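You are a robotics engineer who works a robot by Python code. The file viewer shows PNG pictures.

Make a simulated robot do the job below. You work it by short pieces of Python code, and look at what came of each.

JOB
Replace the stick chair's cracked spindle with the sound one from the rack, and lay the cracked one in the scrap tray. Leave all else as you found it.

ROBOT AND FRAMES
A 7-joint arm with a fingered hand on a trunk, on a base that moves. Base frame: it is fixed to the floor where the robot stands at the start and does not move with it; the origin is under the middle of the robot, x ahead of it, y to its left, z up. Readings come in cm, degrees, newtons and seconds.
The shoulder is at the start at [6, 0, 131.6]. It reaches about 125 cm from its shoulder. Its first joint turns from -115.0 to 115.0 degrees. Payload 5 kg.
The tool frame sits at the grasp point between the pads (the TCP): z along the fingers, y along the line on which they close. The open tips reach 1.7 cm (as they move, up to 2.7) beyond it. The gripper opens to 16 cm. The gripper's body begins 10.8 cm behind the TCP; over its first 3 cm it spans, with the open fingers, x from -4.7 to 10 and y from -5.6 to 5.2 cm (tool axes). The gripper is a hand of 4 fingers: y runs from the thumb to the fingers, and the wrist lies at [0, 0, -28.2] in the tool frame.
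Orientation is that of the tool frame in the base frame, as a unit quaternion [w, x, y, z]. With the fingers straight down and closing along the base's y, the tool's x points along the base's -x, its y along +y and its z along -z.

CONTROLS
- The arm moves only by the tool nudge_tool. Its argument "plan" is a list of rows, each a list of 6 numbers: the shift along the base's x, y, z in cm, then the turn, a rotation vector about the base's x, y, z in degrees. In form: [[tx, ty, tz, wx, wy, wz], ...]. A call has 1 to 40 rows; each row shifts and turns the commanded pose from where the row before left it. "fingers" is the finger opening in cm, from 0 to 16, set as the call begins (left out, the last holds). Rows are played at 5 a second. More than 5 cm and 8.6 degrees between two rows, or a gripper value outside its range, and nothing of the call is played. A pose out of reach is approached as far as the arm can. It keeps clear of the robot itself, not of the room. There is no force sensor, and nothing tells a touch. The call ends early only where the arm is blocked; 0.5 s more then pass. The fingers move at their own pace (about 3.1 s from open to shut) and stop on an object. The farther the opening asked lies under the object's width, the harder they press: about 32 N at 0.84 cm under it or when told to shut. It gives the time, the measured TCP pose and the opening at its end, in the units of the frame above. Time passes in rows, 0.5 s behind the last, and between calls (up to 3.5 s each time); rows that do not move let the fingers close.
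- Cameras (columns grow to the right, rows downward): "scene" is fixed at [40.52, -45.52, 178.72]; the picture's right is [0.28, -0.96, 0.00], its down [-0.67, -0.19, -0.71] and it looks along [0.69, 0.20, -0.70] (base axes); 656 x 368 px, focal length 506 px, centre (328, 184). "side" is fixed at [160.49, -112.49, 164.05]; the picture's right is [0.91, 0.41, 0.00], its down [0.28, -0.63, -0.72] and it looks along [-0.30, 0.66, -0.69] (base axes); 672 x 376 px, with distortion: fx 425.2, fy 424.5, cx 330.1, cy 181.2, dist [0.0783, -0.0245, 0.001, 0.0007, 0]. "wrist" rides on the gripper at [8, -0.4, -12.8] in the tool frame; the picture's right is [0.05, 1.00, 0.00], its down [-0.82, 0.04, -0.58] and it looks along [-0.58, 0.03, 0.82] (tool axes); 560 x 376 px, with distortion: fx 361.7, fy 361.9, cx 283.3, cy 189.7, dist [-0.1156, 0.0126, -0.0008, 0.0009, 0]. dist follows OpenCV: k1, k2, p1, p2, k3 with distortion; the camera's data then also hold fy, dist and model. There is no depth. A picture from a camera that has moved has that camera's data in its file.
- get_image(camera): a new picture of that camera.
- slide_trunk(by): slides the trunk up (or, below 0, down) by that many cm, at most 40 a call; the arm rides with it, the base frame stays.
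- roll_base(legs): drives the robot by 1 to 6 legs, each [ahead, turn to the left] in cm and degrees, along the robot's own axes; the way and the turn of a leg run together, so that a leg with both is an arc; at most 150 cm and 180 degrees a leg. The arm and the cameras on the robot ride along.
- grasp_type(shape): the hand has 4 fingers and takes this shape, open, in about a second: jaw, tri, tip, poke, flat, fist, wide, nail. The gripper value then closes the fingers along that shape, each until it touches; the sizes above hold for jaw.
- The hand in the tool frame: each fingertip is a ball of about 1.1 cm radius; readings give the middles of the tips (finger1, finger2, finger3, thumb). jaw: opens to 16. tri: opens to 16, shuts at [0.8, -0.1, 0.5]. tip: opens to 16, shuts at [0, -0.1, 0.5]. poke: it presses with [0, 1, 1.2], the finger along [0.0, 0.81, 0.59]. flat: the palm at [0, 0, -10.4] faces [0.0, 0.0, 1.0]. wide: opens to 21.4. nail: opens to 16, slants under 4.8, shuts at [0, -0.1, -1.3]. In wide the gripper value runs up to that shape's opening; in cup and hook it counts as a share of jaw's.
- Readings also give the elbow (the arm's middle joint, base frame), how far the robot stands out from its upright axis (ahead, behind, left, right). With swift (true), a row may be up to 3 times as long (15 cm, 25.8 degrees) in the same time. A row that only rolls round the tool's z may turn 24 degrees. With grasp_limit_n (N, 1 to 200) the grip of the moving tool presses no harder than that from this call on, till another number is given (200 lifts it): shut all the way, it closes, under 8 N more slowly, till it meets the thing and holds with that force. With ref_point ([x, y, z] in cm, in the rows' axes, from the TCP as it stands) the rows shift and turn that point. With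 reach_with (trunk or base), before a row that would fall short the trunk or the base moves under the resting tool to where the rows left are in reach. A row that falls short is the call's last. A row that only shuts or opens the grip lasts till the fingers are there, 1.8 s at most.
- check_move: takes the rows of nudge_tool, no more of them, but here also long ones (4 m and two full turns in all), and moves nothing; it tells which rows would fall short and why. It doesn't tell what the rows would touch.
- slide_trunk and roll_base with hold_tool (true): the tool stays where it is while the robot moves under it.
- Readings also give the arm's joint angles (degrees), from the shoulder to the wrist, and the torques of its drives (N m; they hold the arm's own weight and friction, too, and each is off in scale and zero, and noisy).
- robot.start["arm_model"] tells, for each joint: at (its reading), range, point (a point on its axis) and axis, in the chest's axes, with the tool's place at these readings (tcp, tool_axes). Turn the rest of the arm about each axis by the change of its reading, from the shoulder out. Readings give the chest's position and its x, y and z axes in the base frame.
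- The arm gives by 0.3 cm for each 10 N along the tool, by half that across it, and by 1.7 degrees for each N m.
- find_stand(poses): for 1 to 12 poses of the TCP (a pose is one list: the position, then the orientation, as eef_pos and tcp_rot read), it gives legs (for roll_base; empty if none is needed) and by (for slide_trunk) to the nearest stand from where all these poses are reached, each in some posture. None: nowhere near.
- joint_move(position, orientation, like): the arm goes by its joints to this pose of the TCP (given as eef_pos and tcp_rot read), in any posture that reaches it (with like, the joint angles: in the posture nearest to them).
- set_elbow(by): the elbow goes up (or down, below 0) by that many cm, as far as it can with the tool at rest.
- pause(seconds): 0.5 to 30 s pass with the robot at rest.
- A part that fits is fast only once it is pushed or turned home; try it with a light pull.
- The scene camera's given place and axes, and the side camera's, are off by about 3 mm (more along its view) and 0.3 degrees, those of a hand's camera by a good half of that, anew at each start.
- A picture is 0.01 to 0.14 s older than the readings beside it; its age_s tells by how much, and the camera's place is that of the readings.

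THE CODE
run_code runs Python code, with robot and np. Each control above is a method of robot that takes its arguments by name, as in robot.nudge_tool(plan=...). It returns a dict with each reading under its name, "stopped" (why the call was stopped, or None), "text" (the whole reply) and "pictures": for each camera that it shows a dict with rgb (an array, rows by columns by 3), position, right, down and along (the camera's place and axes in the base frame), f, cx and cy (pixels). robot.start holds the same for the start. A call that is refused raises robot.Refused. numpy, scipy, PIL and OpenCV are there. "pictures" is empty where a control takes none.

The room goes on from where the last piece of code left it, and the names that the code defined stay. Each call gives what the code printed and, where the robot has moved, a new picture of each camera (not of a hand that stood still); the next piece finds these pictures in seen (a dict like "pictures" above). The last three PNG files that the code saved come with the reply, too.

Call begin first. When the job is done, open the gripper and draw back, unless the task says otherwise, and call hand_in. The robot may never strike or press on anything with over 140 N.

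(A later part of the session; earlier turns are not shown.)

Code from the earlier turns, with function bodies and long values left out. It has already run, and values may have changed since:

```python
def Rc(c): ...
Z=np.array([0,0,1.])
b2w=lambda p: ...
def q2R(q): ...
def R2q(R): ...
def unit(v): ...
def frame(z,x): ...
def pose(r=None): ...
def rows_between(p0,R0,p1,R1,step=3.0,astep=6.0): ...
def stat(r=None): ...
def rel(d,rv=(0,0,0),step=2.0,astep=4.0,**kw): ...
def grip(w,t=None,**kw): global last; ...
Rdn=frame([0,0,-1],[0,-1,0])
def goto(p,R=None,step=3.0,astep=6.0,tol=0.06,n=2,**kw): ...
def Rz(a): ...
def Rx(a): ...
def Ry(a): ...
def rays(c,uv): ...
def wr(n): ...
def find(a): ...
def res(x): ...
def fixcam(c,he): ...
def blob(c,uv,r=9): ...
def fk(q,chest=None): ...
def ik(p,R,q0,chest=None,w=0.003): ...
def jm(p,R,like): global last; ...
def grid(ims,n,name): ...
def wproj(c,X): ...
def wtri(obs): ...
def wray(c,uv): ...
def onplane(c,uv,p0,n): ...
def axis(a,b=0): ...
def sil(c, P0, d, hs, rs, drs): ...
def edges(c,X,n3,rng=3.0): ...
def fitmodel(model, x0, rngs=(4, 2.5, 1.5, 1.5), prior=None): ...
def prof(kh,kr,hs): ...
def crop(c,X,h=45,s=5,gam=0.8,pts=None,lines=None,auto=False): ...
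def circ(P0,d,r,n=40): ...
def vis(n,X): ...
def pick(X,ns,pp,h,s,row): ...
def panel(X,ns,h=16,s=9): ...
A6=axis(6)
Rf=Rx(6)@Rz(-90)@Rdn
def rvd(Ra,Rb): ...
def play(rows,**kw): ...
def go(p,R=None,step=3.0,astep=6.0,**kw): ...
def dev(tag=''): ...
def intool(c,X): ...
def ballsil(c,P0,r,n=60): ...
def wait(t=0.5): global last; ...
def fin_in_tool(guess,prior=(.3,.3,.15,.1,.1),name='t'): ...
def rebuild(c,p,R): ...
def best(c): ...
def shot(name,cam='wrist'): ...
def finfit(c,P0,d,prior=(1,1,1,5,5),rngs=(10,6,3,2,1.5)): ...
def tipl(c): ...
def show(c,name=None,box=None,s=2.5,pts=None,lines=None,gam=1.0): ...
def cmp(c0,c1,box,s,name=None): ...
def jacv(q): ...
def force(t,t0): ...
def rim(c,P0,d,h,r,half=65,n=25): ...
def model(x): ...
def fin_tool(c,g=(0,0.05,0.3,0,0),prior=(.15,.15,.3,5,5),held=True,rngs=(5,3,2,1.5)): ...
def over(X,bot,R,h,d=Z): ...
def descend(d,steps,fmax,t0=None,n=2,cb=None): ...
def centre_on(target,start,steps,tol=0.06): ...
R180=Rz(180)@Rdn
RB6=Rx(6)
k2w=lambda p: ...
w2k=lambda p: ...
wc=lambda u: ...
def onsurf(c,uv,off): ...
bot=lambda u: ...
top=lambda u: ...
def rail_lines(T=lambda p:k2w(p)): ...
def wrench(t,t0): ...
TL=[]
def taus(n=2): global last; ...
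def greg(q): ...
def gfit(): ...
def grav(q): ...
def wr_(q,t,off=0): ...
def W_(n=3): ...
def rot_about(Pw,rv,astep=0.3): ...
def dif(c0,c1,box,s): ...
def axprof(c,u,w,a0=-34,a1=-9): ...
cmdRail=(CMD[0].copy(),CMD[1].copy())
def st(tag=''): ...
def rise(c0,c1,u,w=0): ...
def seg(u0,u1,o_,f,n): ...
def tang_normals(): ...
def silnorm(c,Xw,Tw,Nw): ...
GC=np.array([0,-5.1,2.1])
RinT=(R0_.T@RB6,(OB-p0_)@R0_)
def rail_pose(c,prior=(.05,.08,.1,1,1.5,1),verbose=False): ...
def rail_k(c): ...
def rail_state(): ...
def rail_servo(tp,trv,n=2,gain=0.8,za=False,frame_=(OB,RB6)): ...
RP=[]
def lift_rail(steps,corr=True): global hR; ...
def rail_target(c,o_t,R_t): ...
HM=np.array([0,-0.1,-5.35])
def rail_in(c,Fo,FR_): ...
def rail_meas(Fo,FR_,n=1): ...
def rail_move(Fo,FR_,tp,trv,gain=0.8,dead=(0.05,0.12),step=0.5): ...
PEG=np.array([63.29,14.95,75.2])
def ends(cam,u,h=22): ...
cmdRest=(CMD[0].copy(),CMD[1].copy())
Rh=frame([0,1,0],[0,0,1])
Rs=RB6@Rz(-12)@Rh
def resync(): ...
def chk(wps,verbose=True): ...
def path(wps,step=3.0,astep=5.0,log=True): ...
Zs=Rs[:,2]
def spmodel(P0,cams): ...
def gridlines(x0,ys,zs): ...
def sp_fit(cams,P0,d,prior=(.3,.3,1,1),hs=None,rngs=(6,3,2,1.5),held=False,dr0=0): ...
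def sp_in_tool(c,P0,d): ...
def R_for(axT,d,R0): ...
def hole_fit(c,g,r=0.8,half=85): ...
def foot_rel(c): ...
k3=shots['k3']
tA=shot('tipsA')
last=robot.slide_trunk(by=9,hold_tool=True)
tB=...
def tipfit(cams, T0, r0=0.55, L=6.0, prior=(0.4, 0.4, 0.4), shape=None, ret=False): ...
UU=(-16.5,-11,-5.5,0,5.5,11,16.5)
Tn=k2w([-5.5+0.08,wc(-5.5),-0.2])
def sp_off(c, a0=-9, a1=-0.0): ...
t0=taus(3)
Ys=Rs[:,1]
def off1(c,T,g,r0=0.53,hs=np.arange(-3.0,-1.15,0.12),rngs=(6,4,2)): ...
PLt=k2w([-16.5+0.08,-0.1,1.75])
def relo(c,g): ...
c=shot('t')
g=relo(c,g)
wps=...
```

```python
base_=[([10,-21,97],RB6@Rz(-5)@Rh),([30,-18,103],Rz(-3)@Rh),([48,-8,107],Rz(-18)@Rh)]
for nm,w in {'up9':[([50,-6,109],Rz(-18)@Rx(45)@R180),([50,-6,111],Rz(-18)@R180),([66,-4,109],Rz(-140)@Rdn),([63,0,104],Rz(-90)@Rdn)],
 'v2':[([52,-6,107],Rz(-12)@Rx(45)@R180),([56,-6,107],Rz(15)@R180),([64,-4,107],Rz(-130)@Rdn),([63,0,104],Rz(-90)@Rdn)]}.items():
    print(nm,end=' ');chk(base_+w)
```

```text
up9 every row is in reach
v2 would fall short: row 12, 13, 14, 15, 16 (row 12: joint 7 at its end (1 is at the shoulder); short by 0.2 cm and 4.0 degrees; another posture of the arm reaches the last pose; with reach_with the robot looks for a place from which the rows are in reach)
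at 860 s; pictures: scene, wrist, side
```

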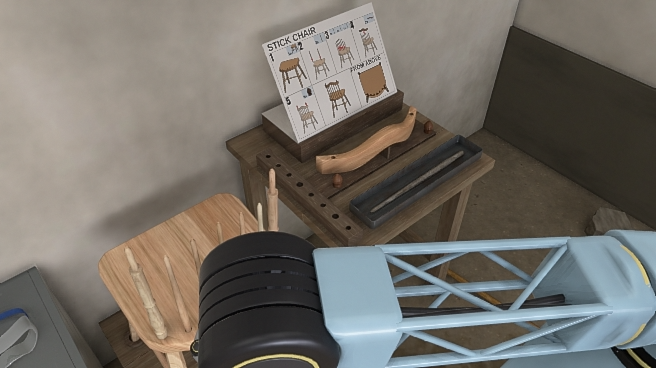

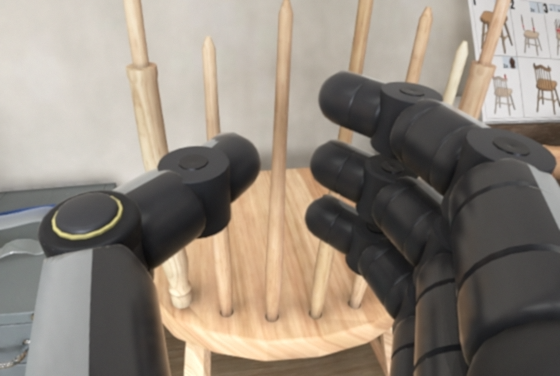

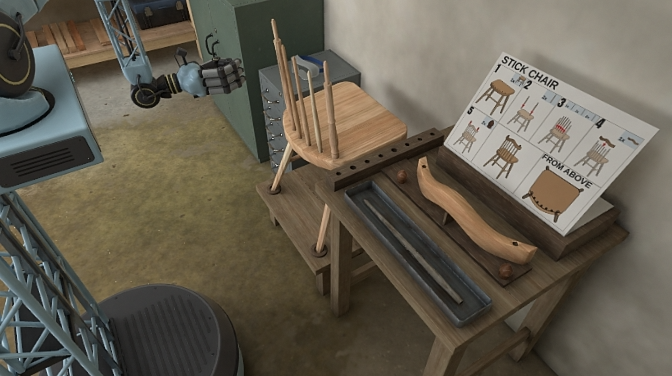

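```python
wps=base_+[([50,-6,109],Rz(-18)@Rx(45)@R180),([50,-6,111],Rz(-18)@R180),([66,-4,109],Rz(-140)@Rdn),([63,0,106],Rz(-90)@Rdn)]
path(wps)
print(last['text'][:1500])
```

```text
every row is in reach
t 862.1 p [ 10.06 -20.74  97.13] x [0.001, -0.105, 0.994] z [0.084, 0.991, 0.105] w 2.13 stop None
   q [-58.9, 80.4, -13.2, 130.5, 62.4, -99.3, 123.9] tau [4.2, -31.51, -7.47, 4.88, 0.6, -2.1, 0.25] elb [-14.32 -45.62 134.74] chest z 130.9
t 864.2 p [ 30.2  -17.71 102.97] x [-0.005, -0.0, 1.0] z [0.053, 0.999, 0.001] w 2.13 stop None
   q [-45.9, 85.6, -32.8, 142.8, 38.6, -104.7, 143.9] tau [2.97, -28.83, -11.5, 7.24, 1.01, -1.51, 0.29] elb [ -6.08 -35.77 131.79] chest z 131.68
t 866.6 p [ 48.08  -7.65 107.02] x [-0.001, -0.003, 1.0] z [0.305, 0.952, 0.003] w 2.13 stop None
   q [-32.7, 81.9, -46.6, 132.6, 27.7, -88.4, 143.4] tau [3.46, -30.88, -16.32, 2.98, 1.07, -1.47, 0.2] elb [  4.   -28.71 135.82] chest z 131.69
t 869.2 p [ 50.16  -5.74 108.96] x [0.22, 0.671, 0.708] z [0.212, 0.675, -0.706] w 2.13 stop None
   q [-25.6, 48.6, -53.2, 127.7, -39.5, -39.7, 151.7] tau [3.4, -28.72, -13.41, -7.73, 0.28, -0.77, 0.29] elb [ 14.29 -35.34 162.72] chest z 131.77
t 873.7 p [ 49.93  -5.86 110.95] x [0.31, 0.951, 0.001] z [-0.002, 0.001, -1.0] w 2.13 stop None
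   q [49.3, 47.1, 45.7, 96.6, -40.3, 54.0, 119.9] tau [3.33, -34.78, 11.54, -11.72, -0.41, 0.1, 0.3] elb [ 55.46 -44.78 163.23] chest z 131.79
t 877.0 p [ 66.09  -3.84 108.96] x [-0.643, 0.766, 0.004] z [-0.004, 0.003, -1.0] w 2.13 stop None
   q [59.9, 59.8, 55.0, 81.2, -50.9, 65.5, 52.6] tau [3.53, -40.1, 15.39, -10.35, -0.37, -0.11, 0.3] elb [ 64.91 -47.22 153.69] chest z 130.75
t 879.5 p [ 62.98   0.11 106.04] x [-1.0, -0.003, 0.0] z [0.0, 0.0, -1.0] w 2.13 stop None
   q [57.3, 67.3, 61.0, 77.1, -59.5, 69.5, 8.0] tau [3.61, -40.96, 17.33, -9.03, -0.38, 0.02, 0.29] elb [ 65.49 -43.77 148.52] chest z 130.83
clock: 879.5
eef_pos: [152.24, -37.9, 106.04]
tcp_rot: [0.0, 0.291, 0.957, 0.0]
width: 2.13
shape: jaw
fingertips: [[3.02, 2.11, 0.75], [-0.06, 2.04, 0.58], [-3.07, 2.12, 0.7], [0.1, -2.28, 0.37]]
joint angles: [57.3, 67.3, 61.0, 77.1, -59.5, 69.5, 8.0]
joint torques: [3.61, -40.96, 17.33, -9.03, -0.38, 0.02, 0.29]
elbow: [129.78, -75.68, 148.52]
joints allow a turn about the tool's z of: [230.0, -180.0]
trunk travel left (down, up): [-66.4, 32.6]
robot x, y, heading: [79.33, -83.59, 55.8]
stands out: [85.6, 31.0, 35.0, 46.5]
chest position: [79.49, -83.45, 130.83]
chest axes: [[0.5612, 0.8276, -0.0001], [-0.8276, 0.5612, 0.0001], [0.0001, 0.0, 1.0]]
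at 880 s; pictures: scene, wrist, side
```

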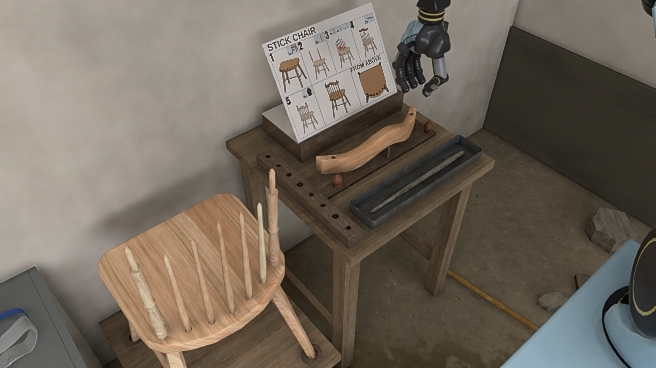

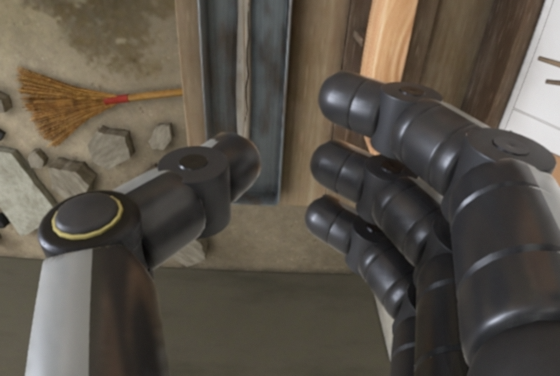

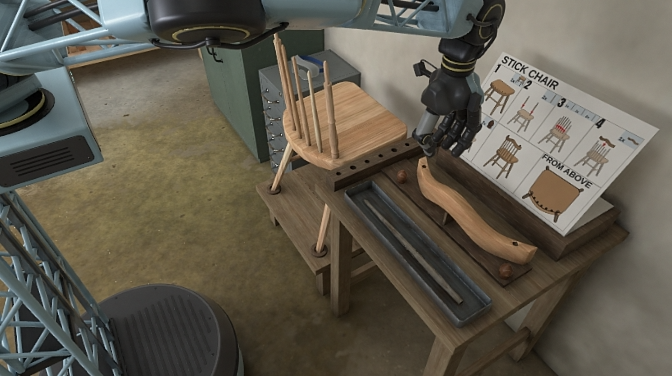

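```python
prev=None
for i,(tag,q,t,n) in enumerate(TL):
    if prev is None or np.abs(q-prev).max()>12: print(i,tag,q);prev=q
print(cmdRest,cmdRail)
print(RinT,GC,HM)
path([([60,-14,108],Rz(-90)@Rdn)])
last=robot.roll_base(legs=[[17,0]]);wait();resync();stat();print(b2w(np.r_[last['robot x, y, heading'][:2],0]),last['robot x, y, heading'])
```

```text
0 railpost [ -7.6  33.4  28.5 120.8 -39.3  29.8  66. ]
59 railfree [ 42.5  62.   20.6  88.7 -32.1  33.   -5.2]
73 free [ 48.8  47.1  26.4  98.  -28.6  39.5  -7.9]
74 free [  7.7  19.    8.7 128.9  -5.2  32.4  95. ]
75 free [ -8.6  24.7  -9.3 146.   -4.8 -35.5  96.3]
76 free [ -8.9  53.3  -7.9 144.   -0.3 -71.9  97.6]
77 free [ -32.8   93.7  -16.1  126.5   36.2 -114.6  126.3]
78 free [-59.6  96.5 -11.3 113.6  66.8 -97.9 122.8]
79 free [-62.3  95.8  -4.3  87.6  75.1 -92.9  95.7]
80 free [ -65.7   93.8  -20.9  118.1   48.5 -101.7  125.6]
81 free [-60.6  85.8  -2.8  81.8  90.  -92.4  80.5]
82 free [-64.7  69.4  -7.9 113.4  74.  -89.6  95.7]
83 free [-61.6  84.5  -8.2  98.9  72.7 -89.   97. ]
98 sp [ 53.1  71.9  38.5  75.6 -51.   49.8  -1.9]
106 free [ 50.8  51.6  36.1  81.7 -33.4  57.5  42.9]
107 free [ 36.3  39.4  25.2  96.9 -21.3  48.5 105.9]
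108 free [ -0.1  33.6 -21.6 128.2 -19.4 -26.8 115.6]
109 free [ -1.6  63.2 -18.6 128.2   7.5 -97.5 107.8]
110 free [ -8.4  70.2 -15.8 114.2   2.7 -92.8 104.7]
111 free [ -6.6  76.  -15.6  86.1   2.7 -70.8 103.9]
118 sp [-54.3  83.4 -12.4  93.6  65.2 -83.8  93.7]
136 sp [-59.2  74.7  -3.5 108.8  70.3 -93.9  95.8]
(array([63.6 , 10.03, 83.29]), array([[-1.  ,  0.  , -0.  ],
       [ 0.  ,  1.  ,  0.04],
       [ 0.  ,  0.04, -1.  ]])) (array([ -0.1 ,  -5.55, 104.94]), array([[-1. , -0. , -0. ],
       [ 0. ,  1. ,  0.1],
       [-0. ,  0.1, -1. ]]))
(array([[-1.,  0., -0.],
       [ 0.,  1., -0.],
       [ 0., -0., -1.]]), array([-0.1 ,  5.16,  2.58])) [ 0.  -5.1  2.1] [ 0.   -0.1  -5.35]
every row is in reach
t 881.1 p [ 60.01 -13.85 107.91] x [-1.0, -0.001, -0.003] z [0.003, 0.003, -1.0] w 2.13 stop None
   q [71.1, 57.2, 63.9, 102.9, -59.7, 61.1, 15.9] tau [3.84, -33.66, 16.79, -8.66, -0.33, -0.01, 0.28] elb [ 67.65 -54.84 156.55] chest z 130.95
t 883.3 p [ 60.24   3.23 108.01] x [-1.0, -0.001, -0.002] z [0.002, 0.001, -1.0] w 2.13 stop None
   q [71.1, 57.3, 63.9, 102.7, -59.5, 61.3, 15.7] tau [3.64, -33.32, 17.49, -8.67, -0.33, -0.02, 0.29] elb [ 67.52 -38.17 156.39] chest z 131.02
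[ 28.34 -61.4    0.  ] [89.12, -69.52, 55.6]
at 883 s; pictures: scene, wrist, side
```

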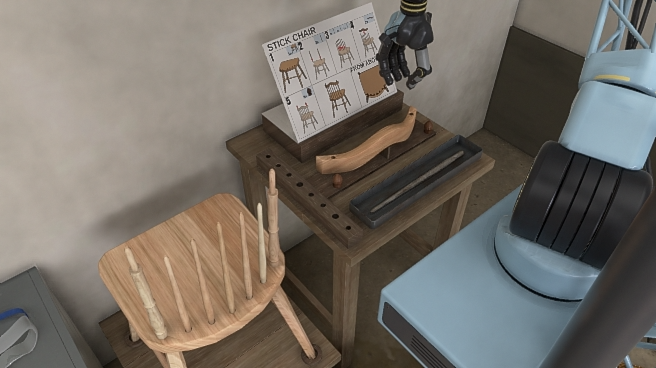

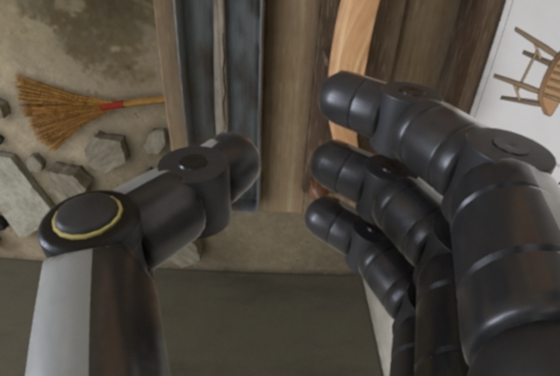

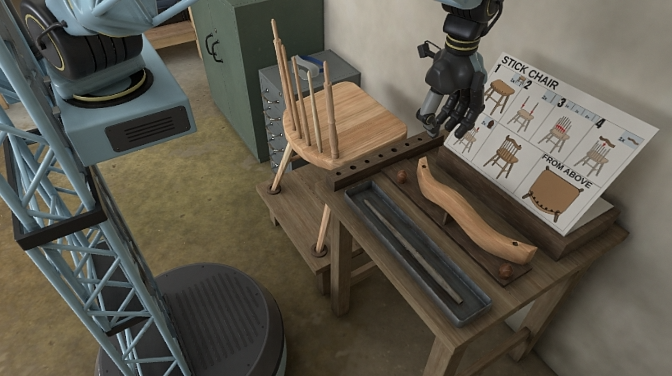

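```python
last=robot.set_elbow(by=9);wait();stat();resync()
kN=shot('kN2','scene');sN=shot('sN2','side')
cmp(k3,kN,(140,200,260,300),5,'a.png')
grip(16,0.5)
Rv=Rx(6)@Rdn
path([([55,0,122],Rz(-90)@Rdn),([12,-2,122],Rf)])
wait();dA=shot('dA')
path([([-4,-2,122],Rf)]);wait();dB=shot('dB')
TPn=[k2w([u+0.08,wc(u)+w_,a]) for u,w_,a in zip(UU,(-0.1,0,0,0,0,0,-0.1),(1.75,-2.9,-0.15,1.5,-0.15,-2.9,1.75))]
show(dA,'b.png',s=2.5,pts=TPn);show(dB,'c.png',s=2.5,pts=TPn);
```

```text
t 885.5 p [ 60.24   3.24 108.01] x [-1.0, -0.001, -0.002] z [0.002, 0.001, -1.0] w 2.13 stop None
   q [56.4, 43.2, 38.5, 102.7, -35.7, 47.0, -0.4] tau [3.67, -33.38, 9.76, -11.37, -0.37, 0.1, 0.33] elb [ 57.24 -32.79 164.87] chest z 130.99
every row is in reach
t 890.4 p [ 54.98  -0.04 121.83] x [-1.0, -0.001, -0.002] z [0.002, 0.001, -1.0] w 15.99 stop None
   q [61.8, 28.9, 46.7, 106.9, -25.6, 55.0, -3.8] tau [3.05, -26.86, 7.58, -13.65, -0.24, 0.0, 0.25] elb [ 50.6  -39.85 172.97] chest z 131.0
t 894.1 p [ 11.93  -2.05 121.93] x [-1.0, 0.004, 0.006] z [-0.005, 0.101, -0.995] w 15.99 stop None
   q [25.7, 20.5, 51.4, 119.3, -25.9, 44.9, 41.0] tau [3.18, -20.31, 6.16, -13.22, -0.37, -0.3, 0.26] elb [ 33.87 -35.77 176.75] chest z 130.95
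every row is in reach
t 896.2 p [ -4.07  -2.09 121.91] x [-1.0, 0.004, 0.004] z [-0.004, 0.101, -0.995] w 15.99 stop None
   q [4.9, 27.8, 48.0, 109.3, -31.3, 50.8, 58.7] tau [3.3, -25.66, 8.06, -13.49, -0.38, -0.17, 0.23] elb [ 27.26 -29.16 173.52] chest z 131.0
at 897 s; pictures: scene, wrist, side, a.png, b.png, c.png
```

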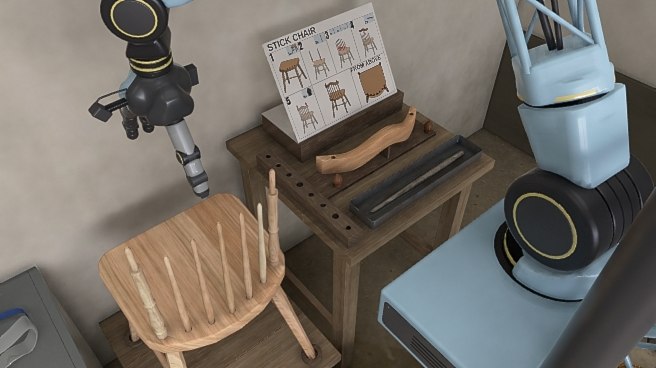

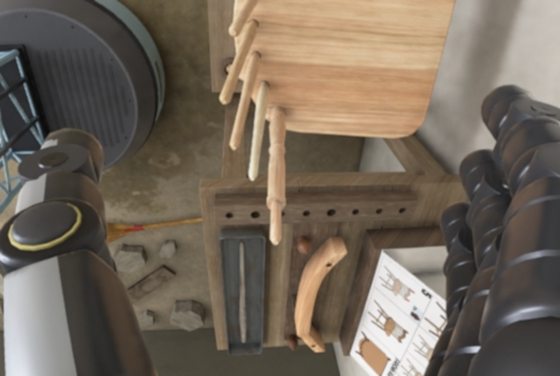

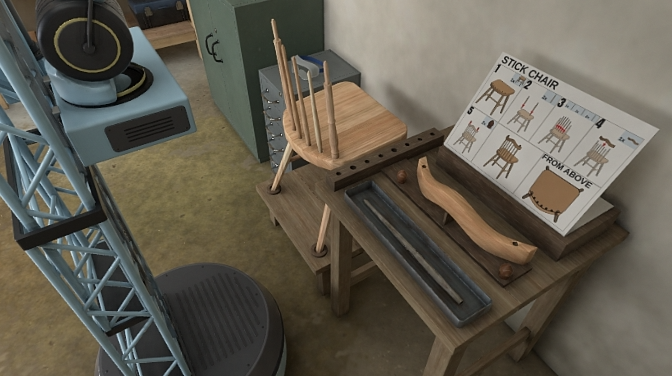

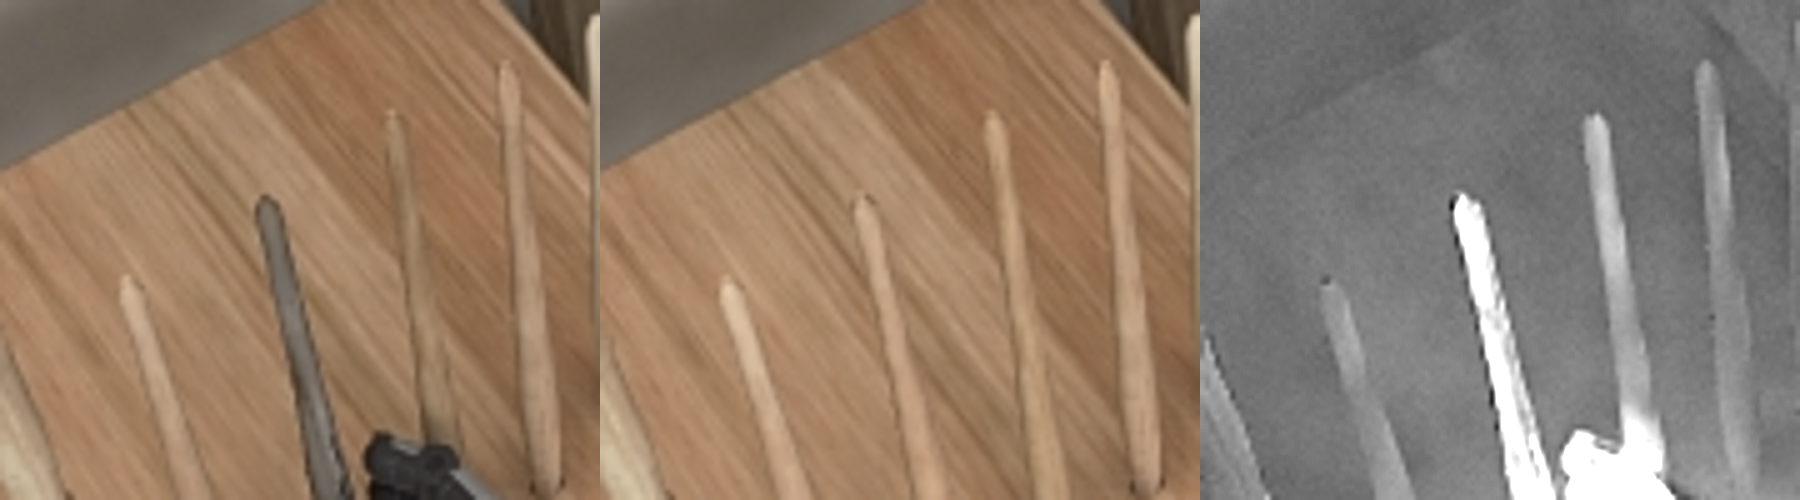

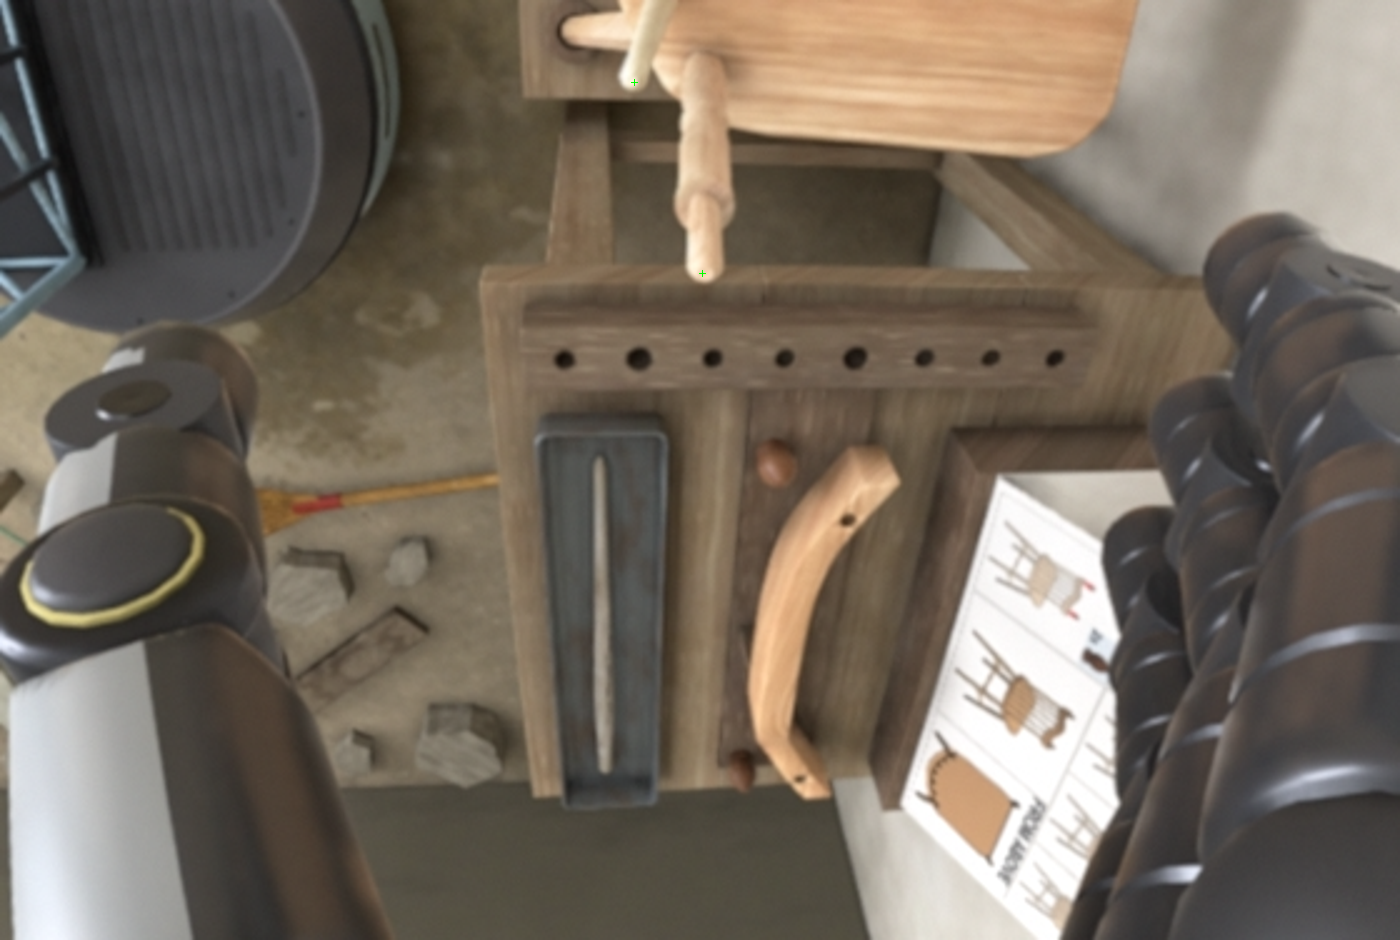

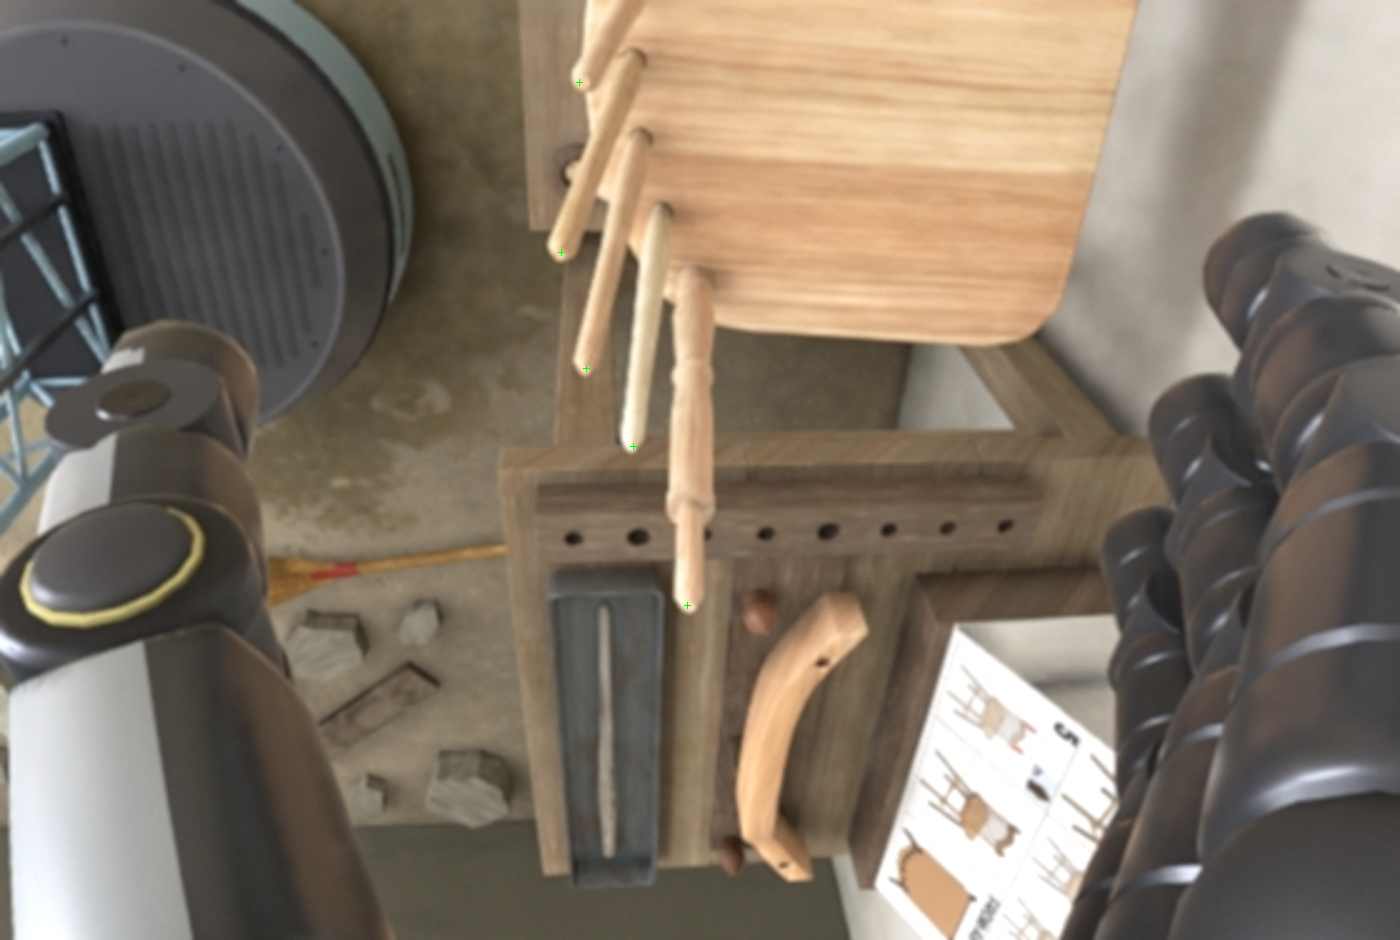

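```python
path([([-19,-2,121],Rf)]);wait();dC=shot('dC')
show(dC,'a.png',s=2.5,pts=TPn)
def inview(c,T):
    uv=wproj(c,T)[0];return 20<uv[0]<540 and 15<uv[1]<370
TPf=[]
for i,u in enumerate(UU):
    cams=[c for c in (dA,dB,dC) if inview(c,TPn[i])]+([tA,tB] if i!=2 else [])
    T,sd,md=tipfit(cams,TPn[i],r0=0.65 if abs(u)>16 else 0.55,L=4,prior=(.3,.3,.1));TPf.append(T)
    print(u,len(cams),w2k(T)-[u,wc(u),0],sd,round(md,2))
for r_ in RP[-14:]: print(r_[0],r_[1],'cmd',w2k(r_[2]),rvd(r_[3],Rf))
```

```text
every row is in reach
t 898.4 p [-18.98  -2.   120.86] x [-1.0, 0.004, 0.004] z [-0.004, 0.101, -0.995] w 15.99 stop None
   q [-12.4, 37.5, 44.5, 94.9, -35.7, 57.6, 69.3] tau [3.69, -32.21, 10.04, -13.73, -0.6, -0.13, 0.25] elb [ 18.32 -23.84 168.6 ] chest z 131.0
-16.5 3 [ 0.06 -0.11  1.78] [0.01 0.01 0.02] 0.17
-11 3 [ 0.08 -0.01 -2.91] [0.01 0.02 0.02] 0.41
-5.5 2 [0.04 0.19 0.02] [0.04 0.02 0.09] 0.37
0 4 [ 0.07 -0.    1.56] [0.01 0.01 0.02] 0.29
5.5 4 [ 0.07 -0.05 -0.02] [0.01 0.01 0.02] 0.19
11 5 [ 0.15 -0.11 -2.92] [0.01 0.01 0.02] 0.23
16.5 5 [ 0.09 -0.03  1.98] [0.01 0.01 0.02] 0.26
[0.   0.11 1.92] [-0.37 -0.01 -0.11] cmd [ 0.08 -4.94  4.61] [ 1.16  0.04 -0.13]
[-0.09  0.2   2.1 ] [-0.4   0.02 -0.15] cmd [ 0.08 -4.94  4.86] [ 1.16  0.04 -0.13]
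[-0.13  0.23  2.37] [-0.36  0.03 -0.12] cmd [ 0.08 -4.94  5.11] [ 1.16  0.04 -0.13]
[-0.06  0.1   2.8 ] [-0.44 -0.06 -0.19] cmd [ 0.08 -4.94  5.46] [ 1.16  0.04 -0.13]
[0.16 0.09 3.08] [-0.14 -0.26 -0.46] cmd [ 0.08 -4.94  5.81] [ 1.16  0.04 -0.13]
[0.01 0.21 3.49] [ 0.1   0.18 -0.05] cmd [ 0.1  -4.94  6.16] [ 1.16  0.25 -0.11]
[-0.13  0.23  3.89] [ 0.02  0.14 -0.06] cmd [ 0.1  -4.92  6.54] [ 0.91  0.25 -0.11]
[-0.1  0.2  4.3] [-0.11  0.19 -0.09] cmd [ 0.1  -4.91  6.9 ] [ 0.73  0.25 -0.11]
[-0.11  0.23  4.72] [-0.17  0.14 -0.08] cmd [ 0.1  -4.91  7.4 ] [ 0.73  0.25 -0.11]
[-0.17  0.18  5.32] [-0.22  0.11 -0.05] cmd [ 0.1  -4.91  7.9 ] [ 0.73  0.25 -0.11]
[-0.17  0.21  5.74] [-0.13  0.21 -0.11] cmd [ 0.1  -4.91  8.4 ] [ 0.73  0.25 -0.11]
[-0.17  0.15  6.23] [-0.15  0.16 -0.12] cmd [ 0.1  -4.91  8.9 ] [ 0.73  0.25 -0.11]
[-0.2   0.17  6.66] [-0.31  0.09 -0.08] cmd [ 0.1  -4.91  9.4 ] [ 0.73  0.25 -0.11]
[-0.18  0.16  7.09] [-0.18  0.31  0.01] cmd [ 0.1  -4.91  9.9 ] [ 0.73  0.25 -0.11]
at 899 s; pictures: scene, wrist, side, a.png
```

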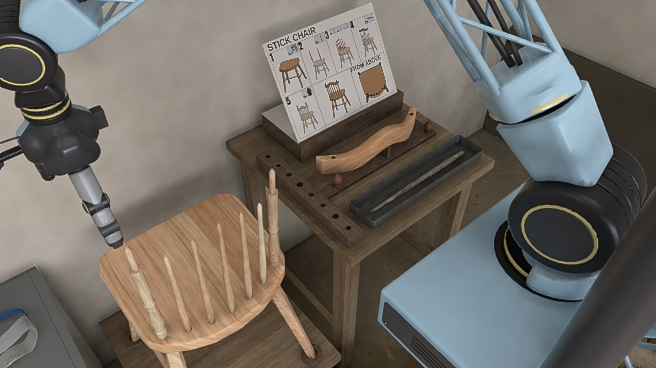

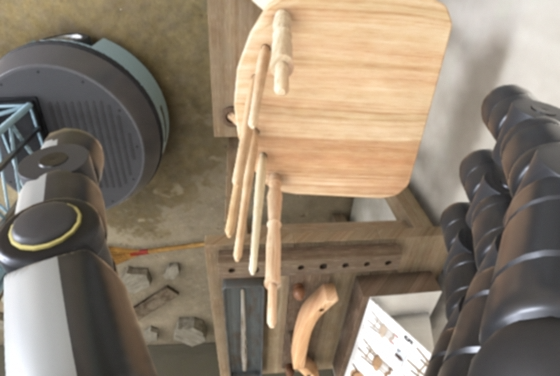

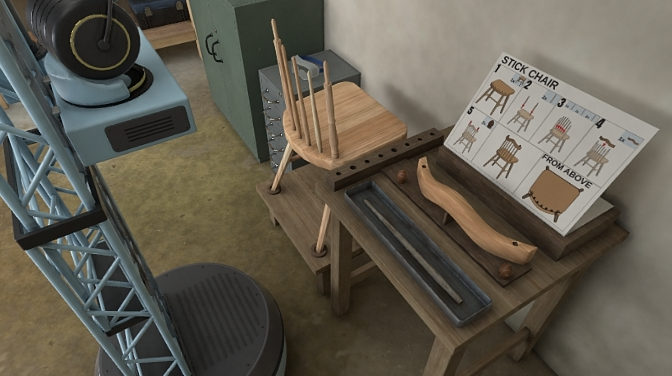

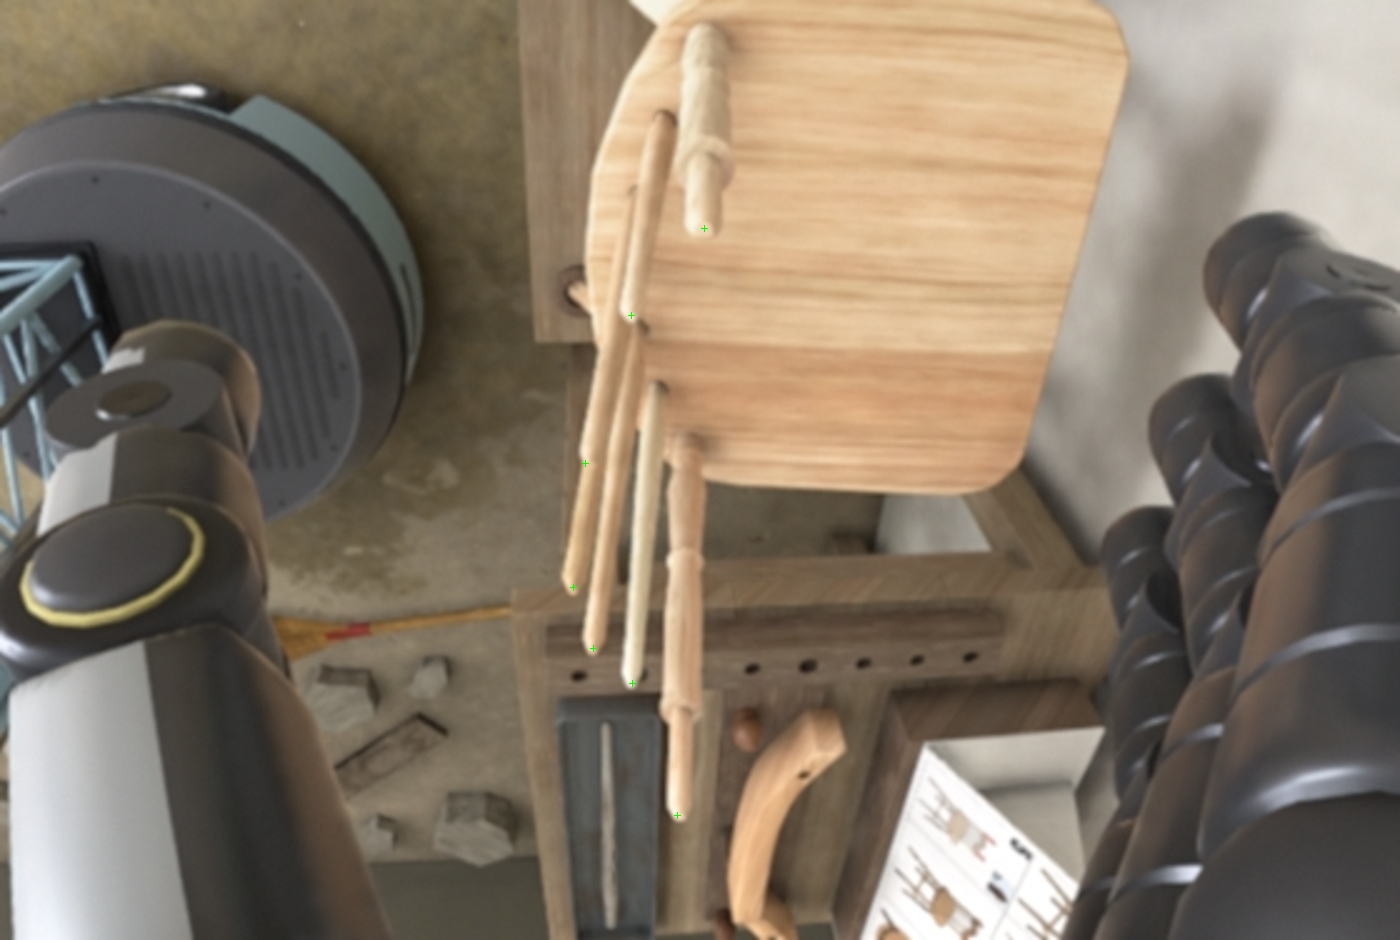

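```python
R90=Rz(-90)@Rdn
Pr=np.array([63.19,9.89,83.13])
grip(6.5,0.5,grasp_limit_n=200)
path([([20,-2,121],R90),([55,2,112],R90),(Pr+[0,0,9],R90)],log=False);wait();stat();dev()
c=shot('t');Orest=PEG-HM
show(c,'a.png',s=2.5,lines=rail_lines(lambda p:p+Orest)+[circ(Orest+[u,-0.1,0],Z,0.75) for u in (-16.5,16.5)])
```

```text
every row is in reach
t 911.0 p [63.01  9.86 92.09] x [-1.0, -0.001, 0.006] z [-0.006, -0.002, -1.0] w 6.43 stop None
   q [49.3, 61.2, 32.2, 88.8, -42.7, 43.1, 1.5] tau [3.17, -40.92, 10.09, -10.05, -0.35, -0.06, 0.3] elb [ 61.08 -23.84 151.83] chest z 130.93
 p [63.01  9.86 92.09] dev [-0.18 -0.03 -0.04] rot [-0.1   0.33  0.03] w 6.43 tau [3.17, -40.92, 10.09, -10.05, -0.35, -0.06, 0.3]
at 911 s; pictures: scene, wrist, side, a.png
```

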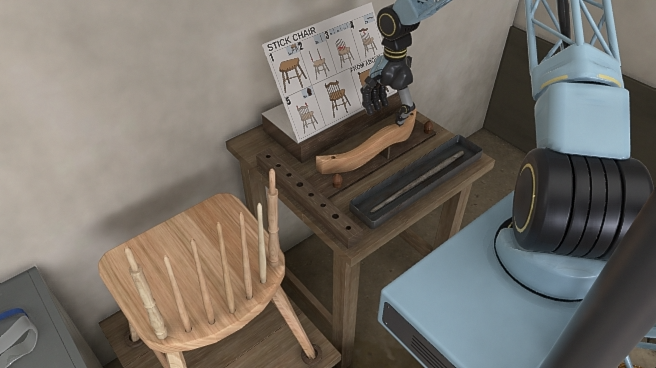

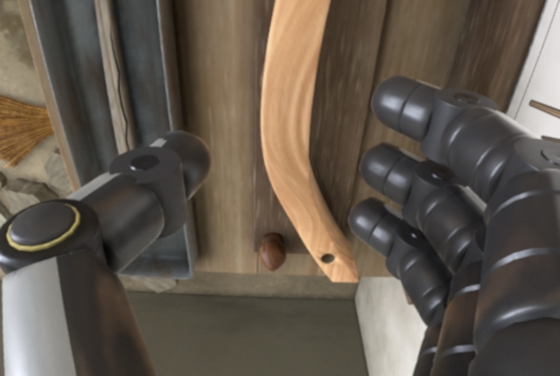

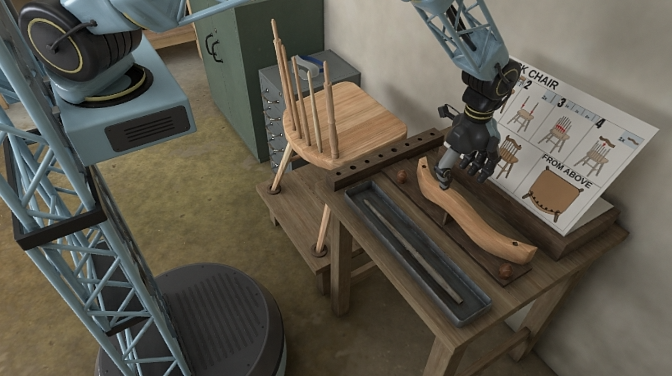

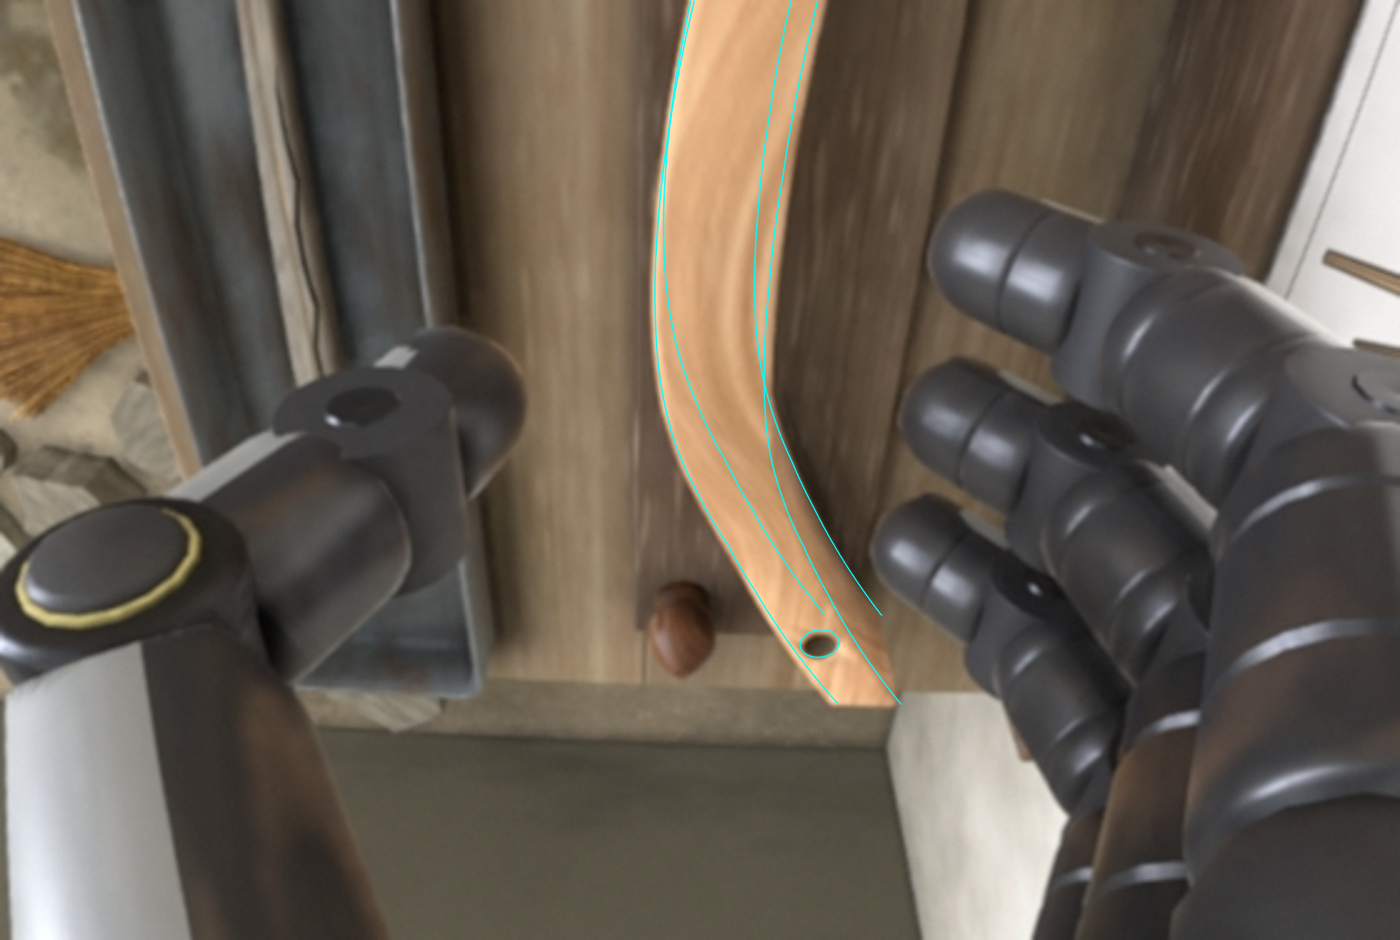

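```python
def settle(p_t,R_t,n=4,it=2):
    for k_ in range(it):
        P_=[];Rv_=[]
        for i in range(n):
            rel([0,0,0.002*(-1)**i],step=1);p,R=pose();P_.append(p-p_t);Rv_.append(rvd(R,R_t))
        e=np.mean(P_,0);er=np.mean(Rv_,0);print('  err',e,er)
        if k_<it-1: rel(-e,-er,step=0.2,astep=0.3)
go(Pr+[0,0,3],R90,step=1.2);go(Pr,R90,step=0.5);wait()
settle(Pr,R90,n=3,it=2)
wait();c=shot('rail_pre3');ow,Rw,x=rail_pose(c,prior=(.2,.3,.2,1,1,1),verbose=True);print(ow-Orest,rvd(Rw,np.eye(3)))
show(c,'a.png',s=2,pts=c['sil']);print(last['fingertips'])
```

```text
err [-0.04 -0.09 -0.02] [-0.1   0.33  0.03]
  err [-0.   -0.08 -0.04] [-0.12 -0.4   0.03]
  in hand [ 0.07  0.14  0.21 -0.44  0.13 -0.37] sd [0.13 0.01 0.11 0.19 0.12 0.12] 0.09 64
[0.04 0.03 0.12] [-0.26 -0.12 -0.23]
[[3.01, 4.26, 0.55], [0.01, 4.33, 0.64], [-3.05, 4.26, 0.58], [0.06, -4.53, 0.41]]
at 918 s; pictures: scene, wrist, side, a.png
```

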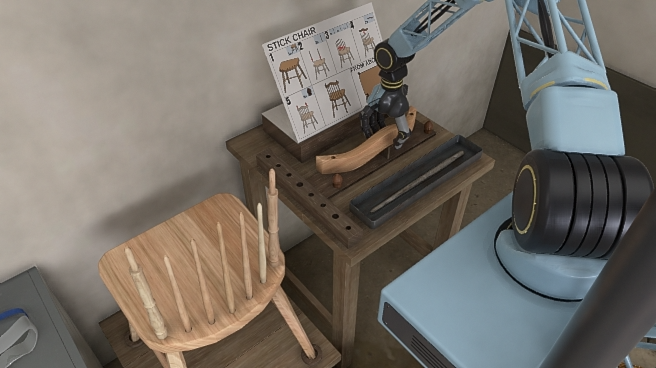

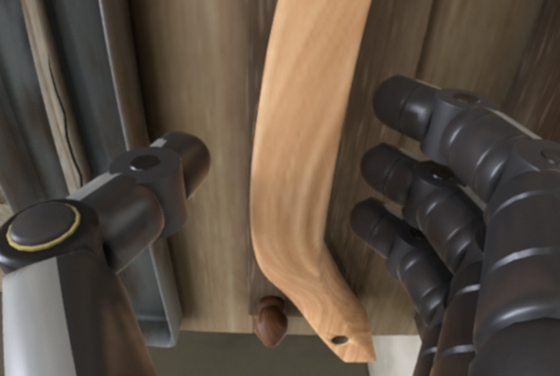

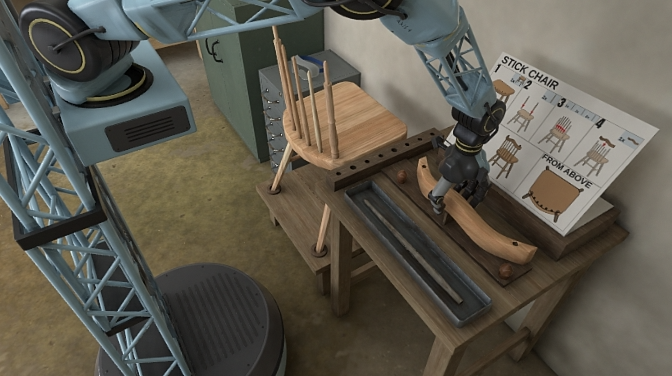

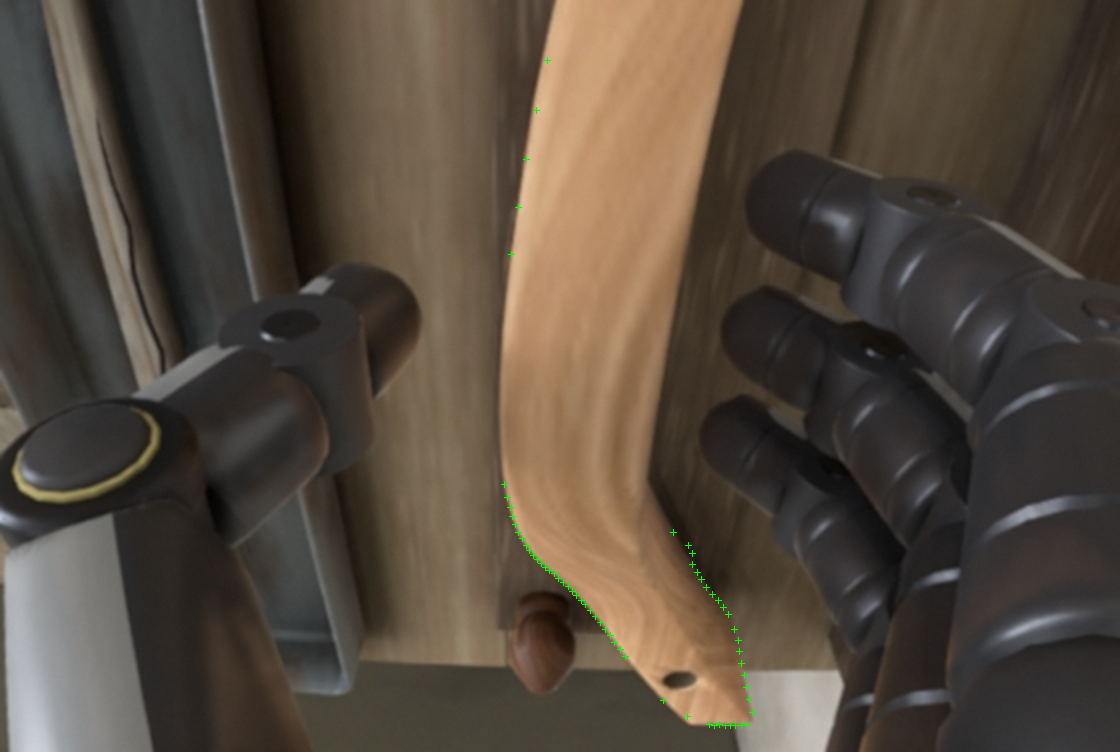

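```python
rel([0.03,0.14,0.14],[0,0.15,-0.2],step=0.1);wait()
tb=taus(3);Wb=W_(3)
grip(4.0,0.6);grip(0,1.8,grasp_limit_n=200)
print('w',last['width'],last['fingertips']);print('dW',W_(3)-Wb)
c=shot('rail_closed3');ow,Rw,x=rail_pose(c,prior=(.2,.3,.2,1,1,1),verbose=True);print(ow-Orest,rvd(Rw,np.eye(3)));dev()
show(c,'a.png',s=2,pts=c['sil'])
```

```text
w 2.56 [[2.99, 2.39, 0.57], [-0.01, 2.3, 0.61], [-3.04, 2.39, 0.65], [-0.03, -2.29, 0.34]]
dW [ 0.68  0.76  0.63 -0.42 -0.03 -0.  ]
  in hand [ 0.03 -0.04  0.11 -1.12 -0.2   0.05] sd [0.11 0.01 0.1  0.17 0.11 0.11] 0.09 65
[0.01 0.11 0.18] [-0.53 -0.01 -0.24]
 p [63.14 10.02 83.28] dev [-0.12 -0.1  -0.01] rot [ 0.23  0.28 -0.21] w 2.56 tau [3.73, -42.35, 9.41, -9.81, -0.42, 0.2, 0.29]
at 929 s; pictures: scene, wrist, side, a.png
```

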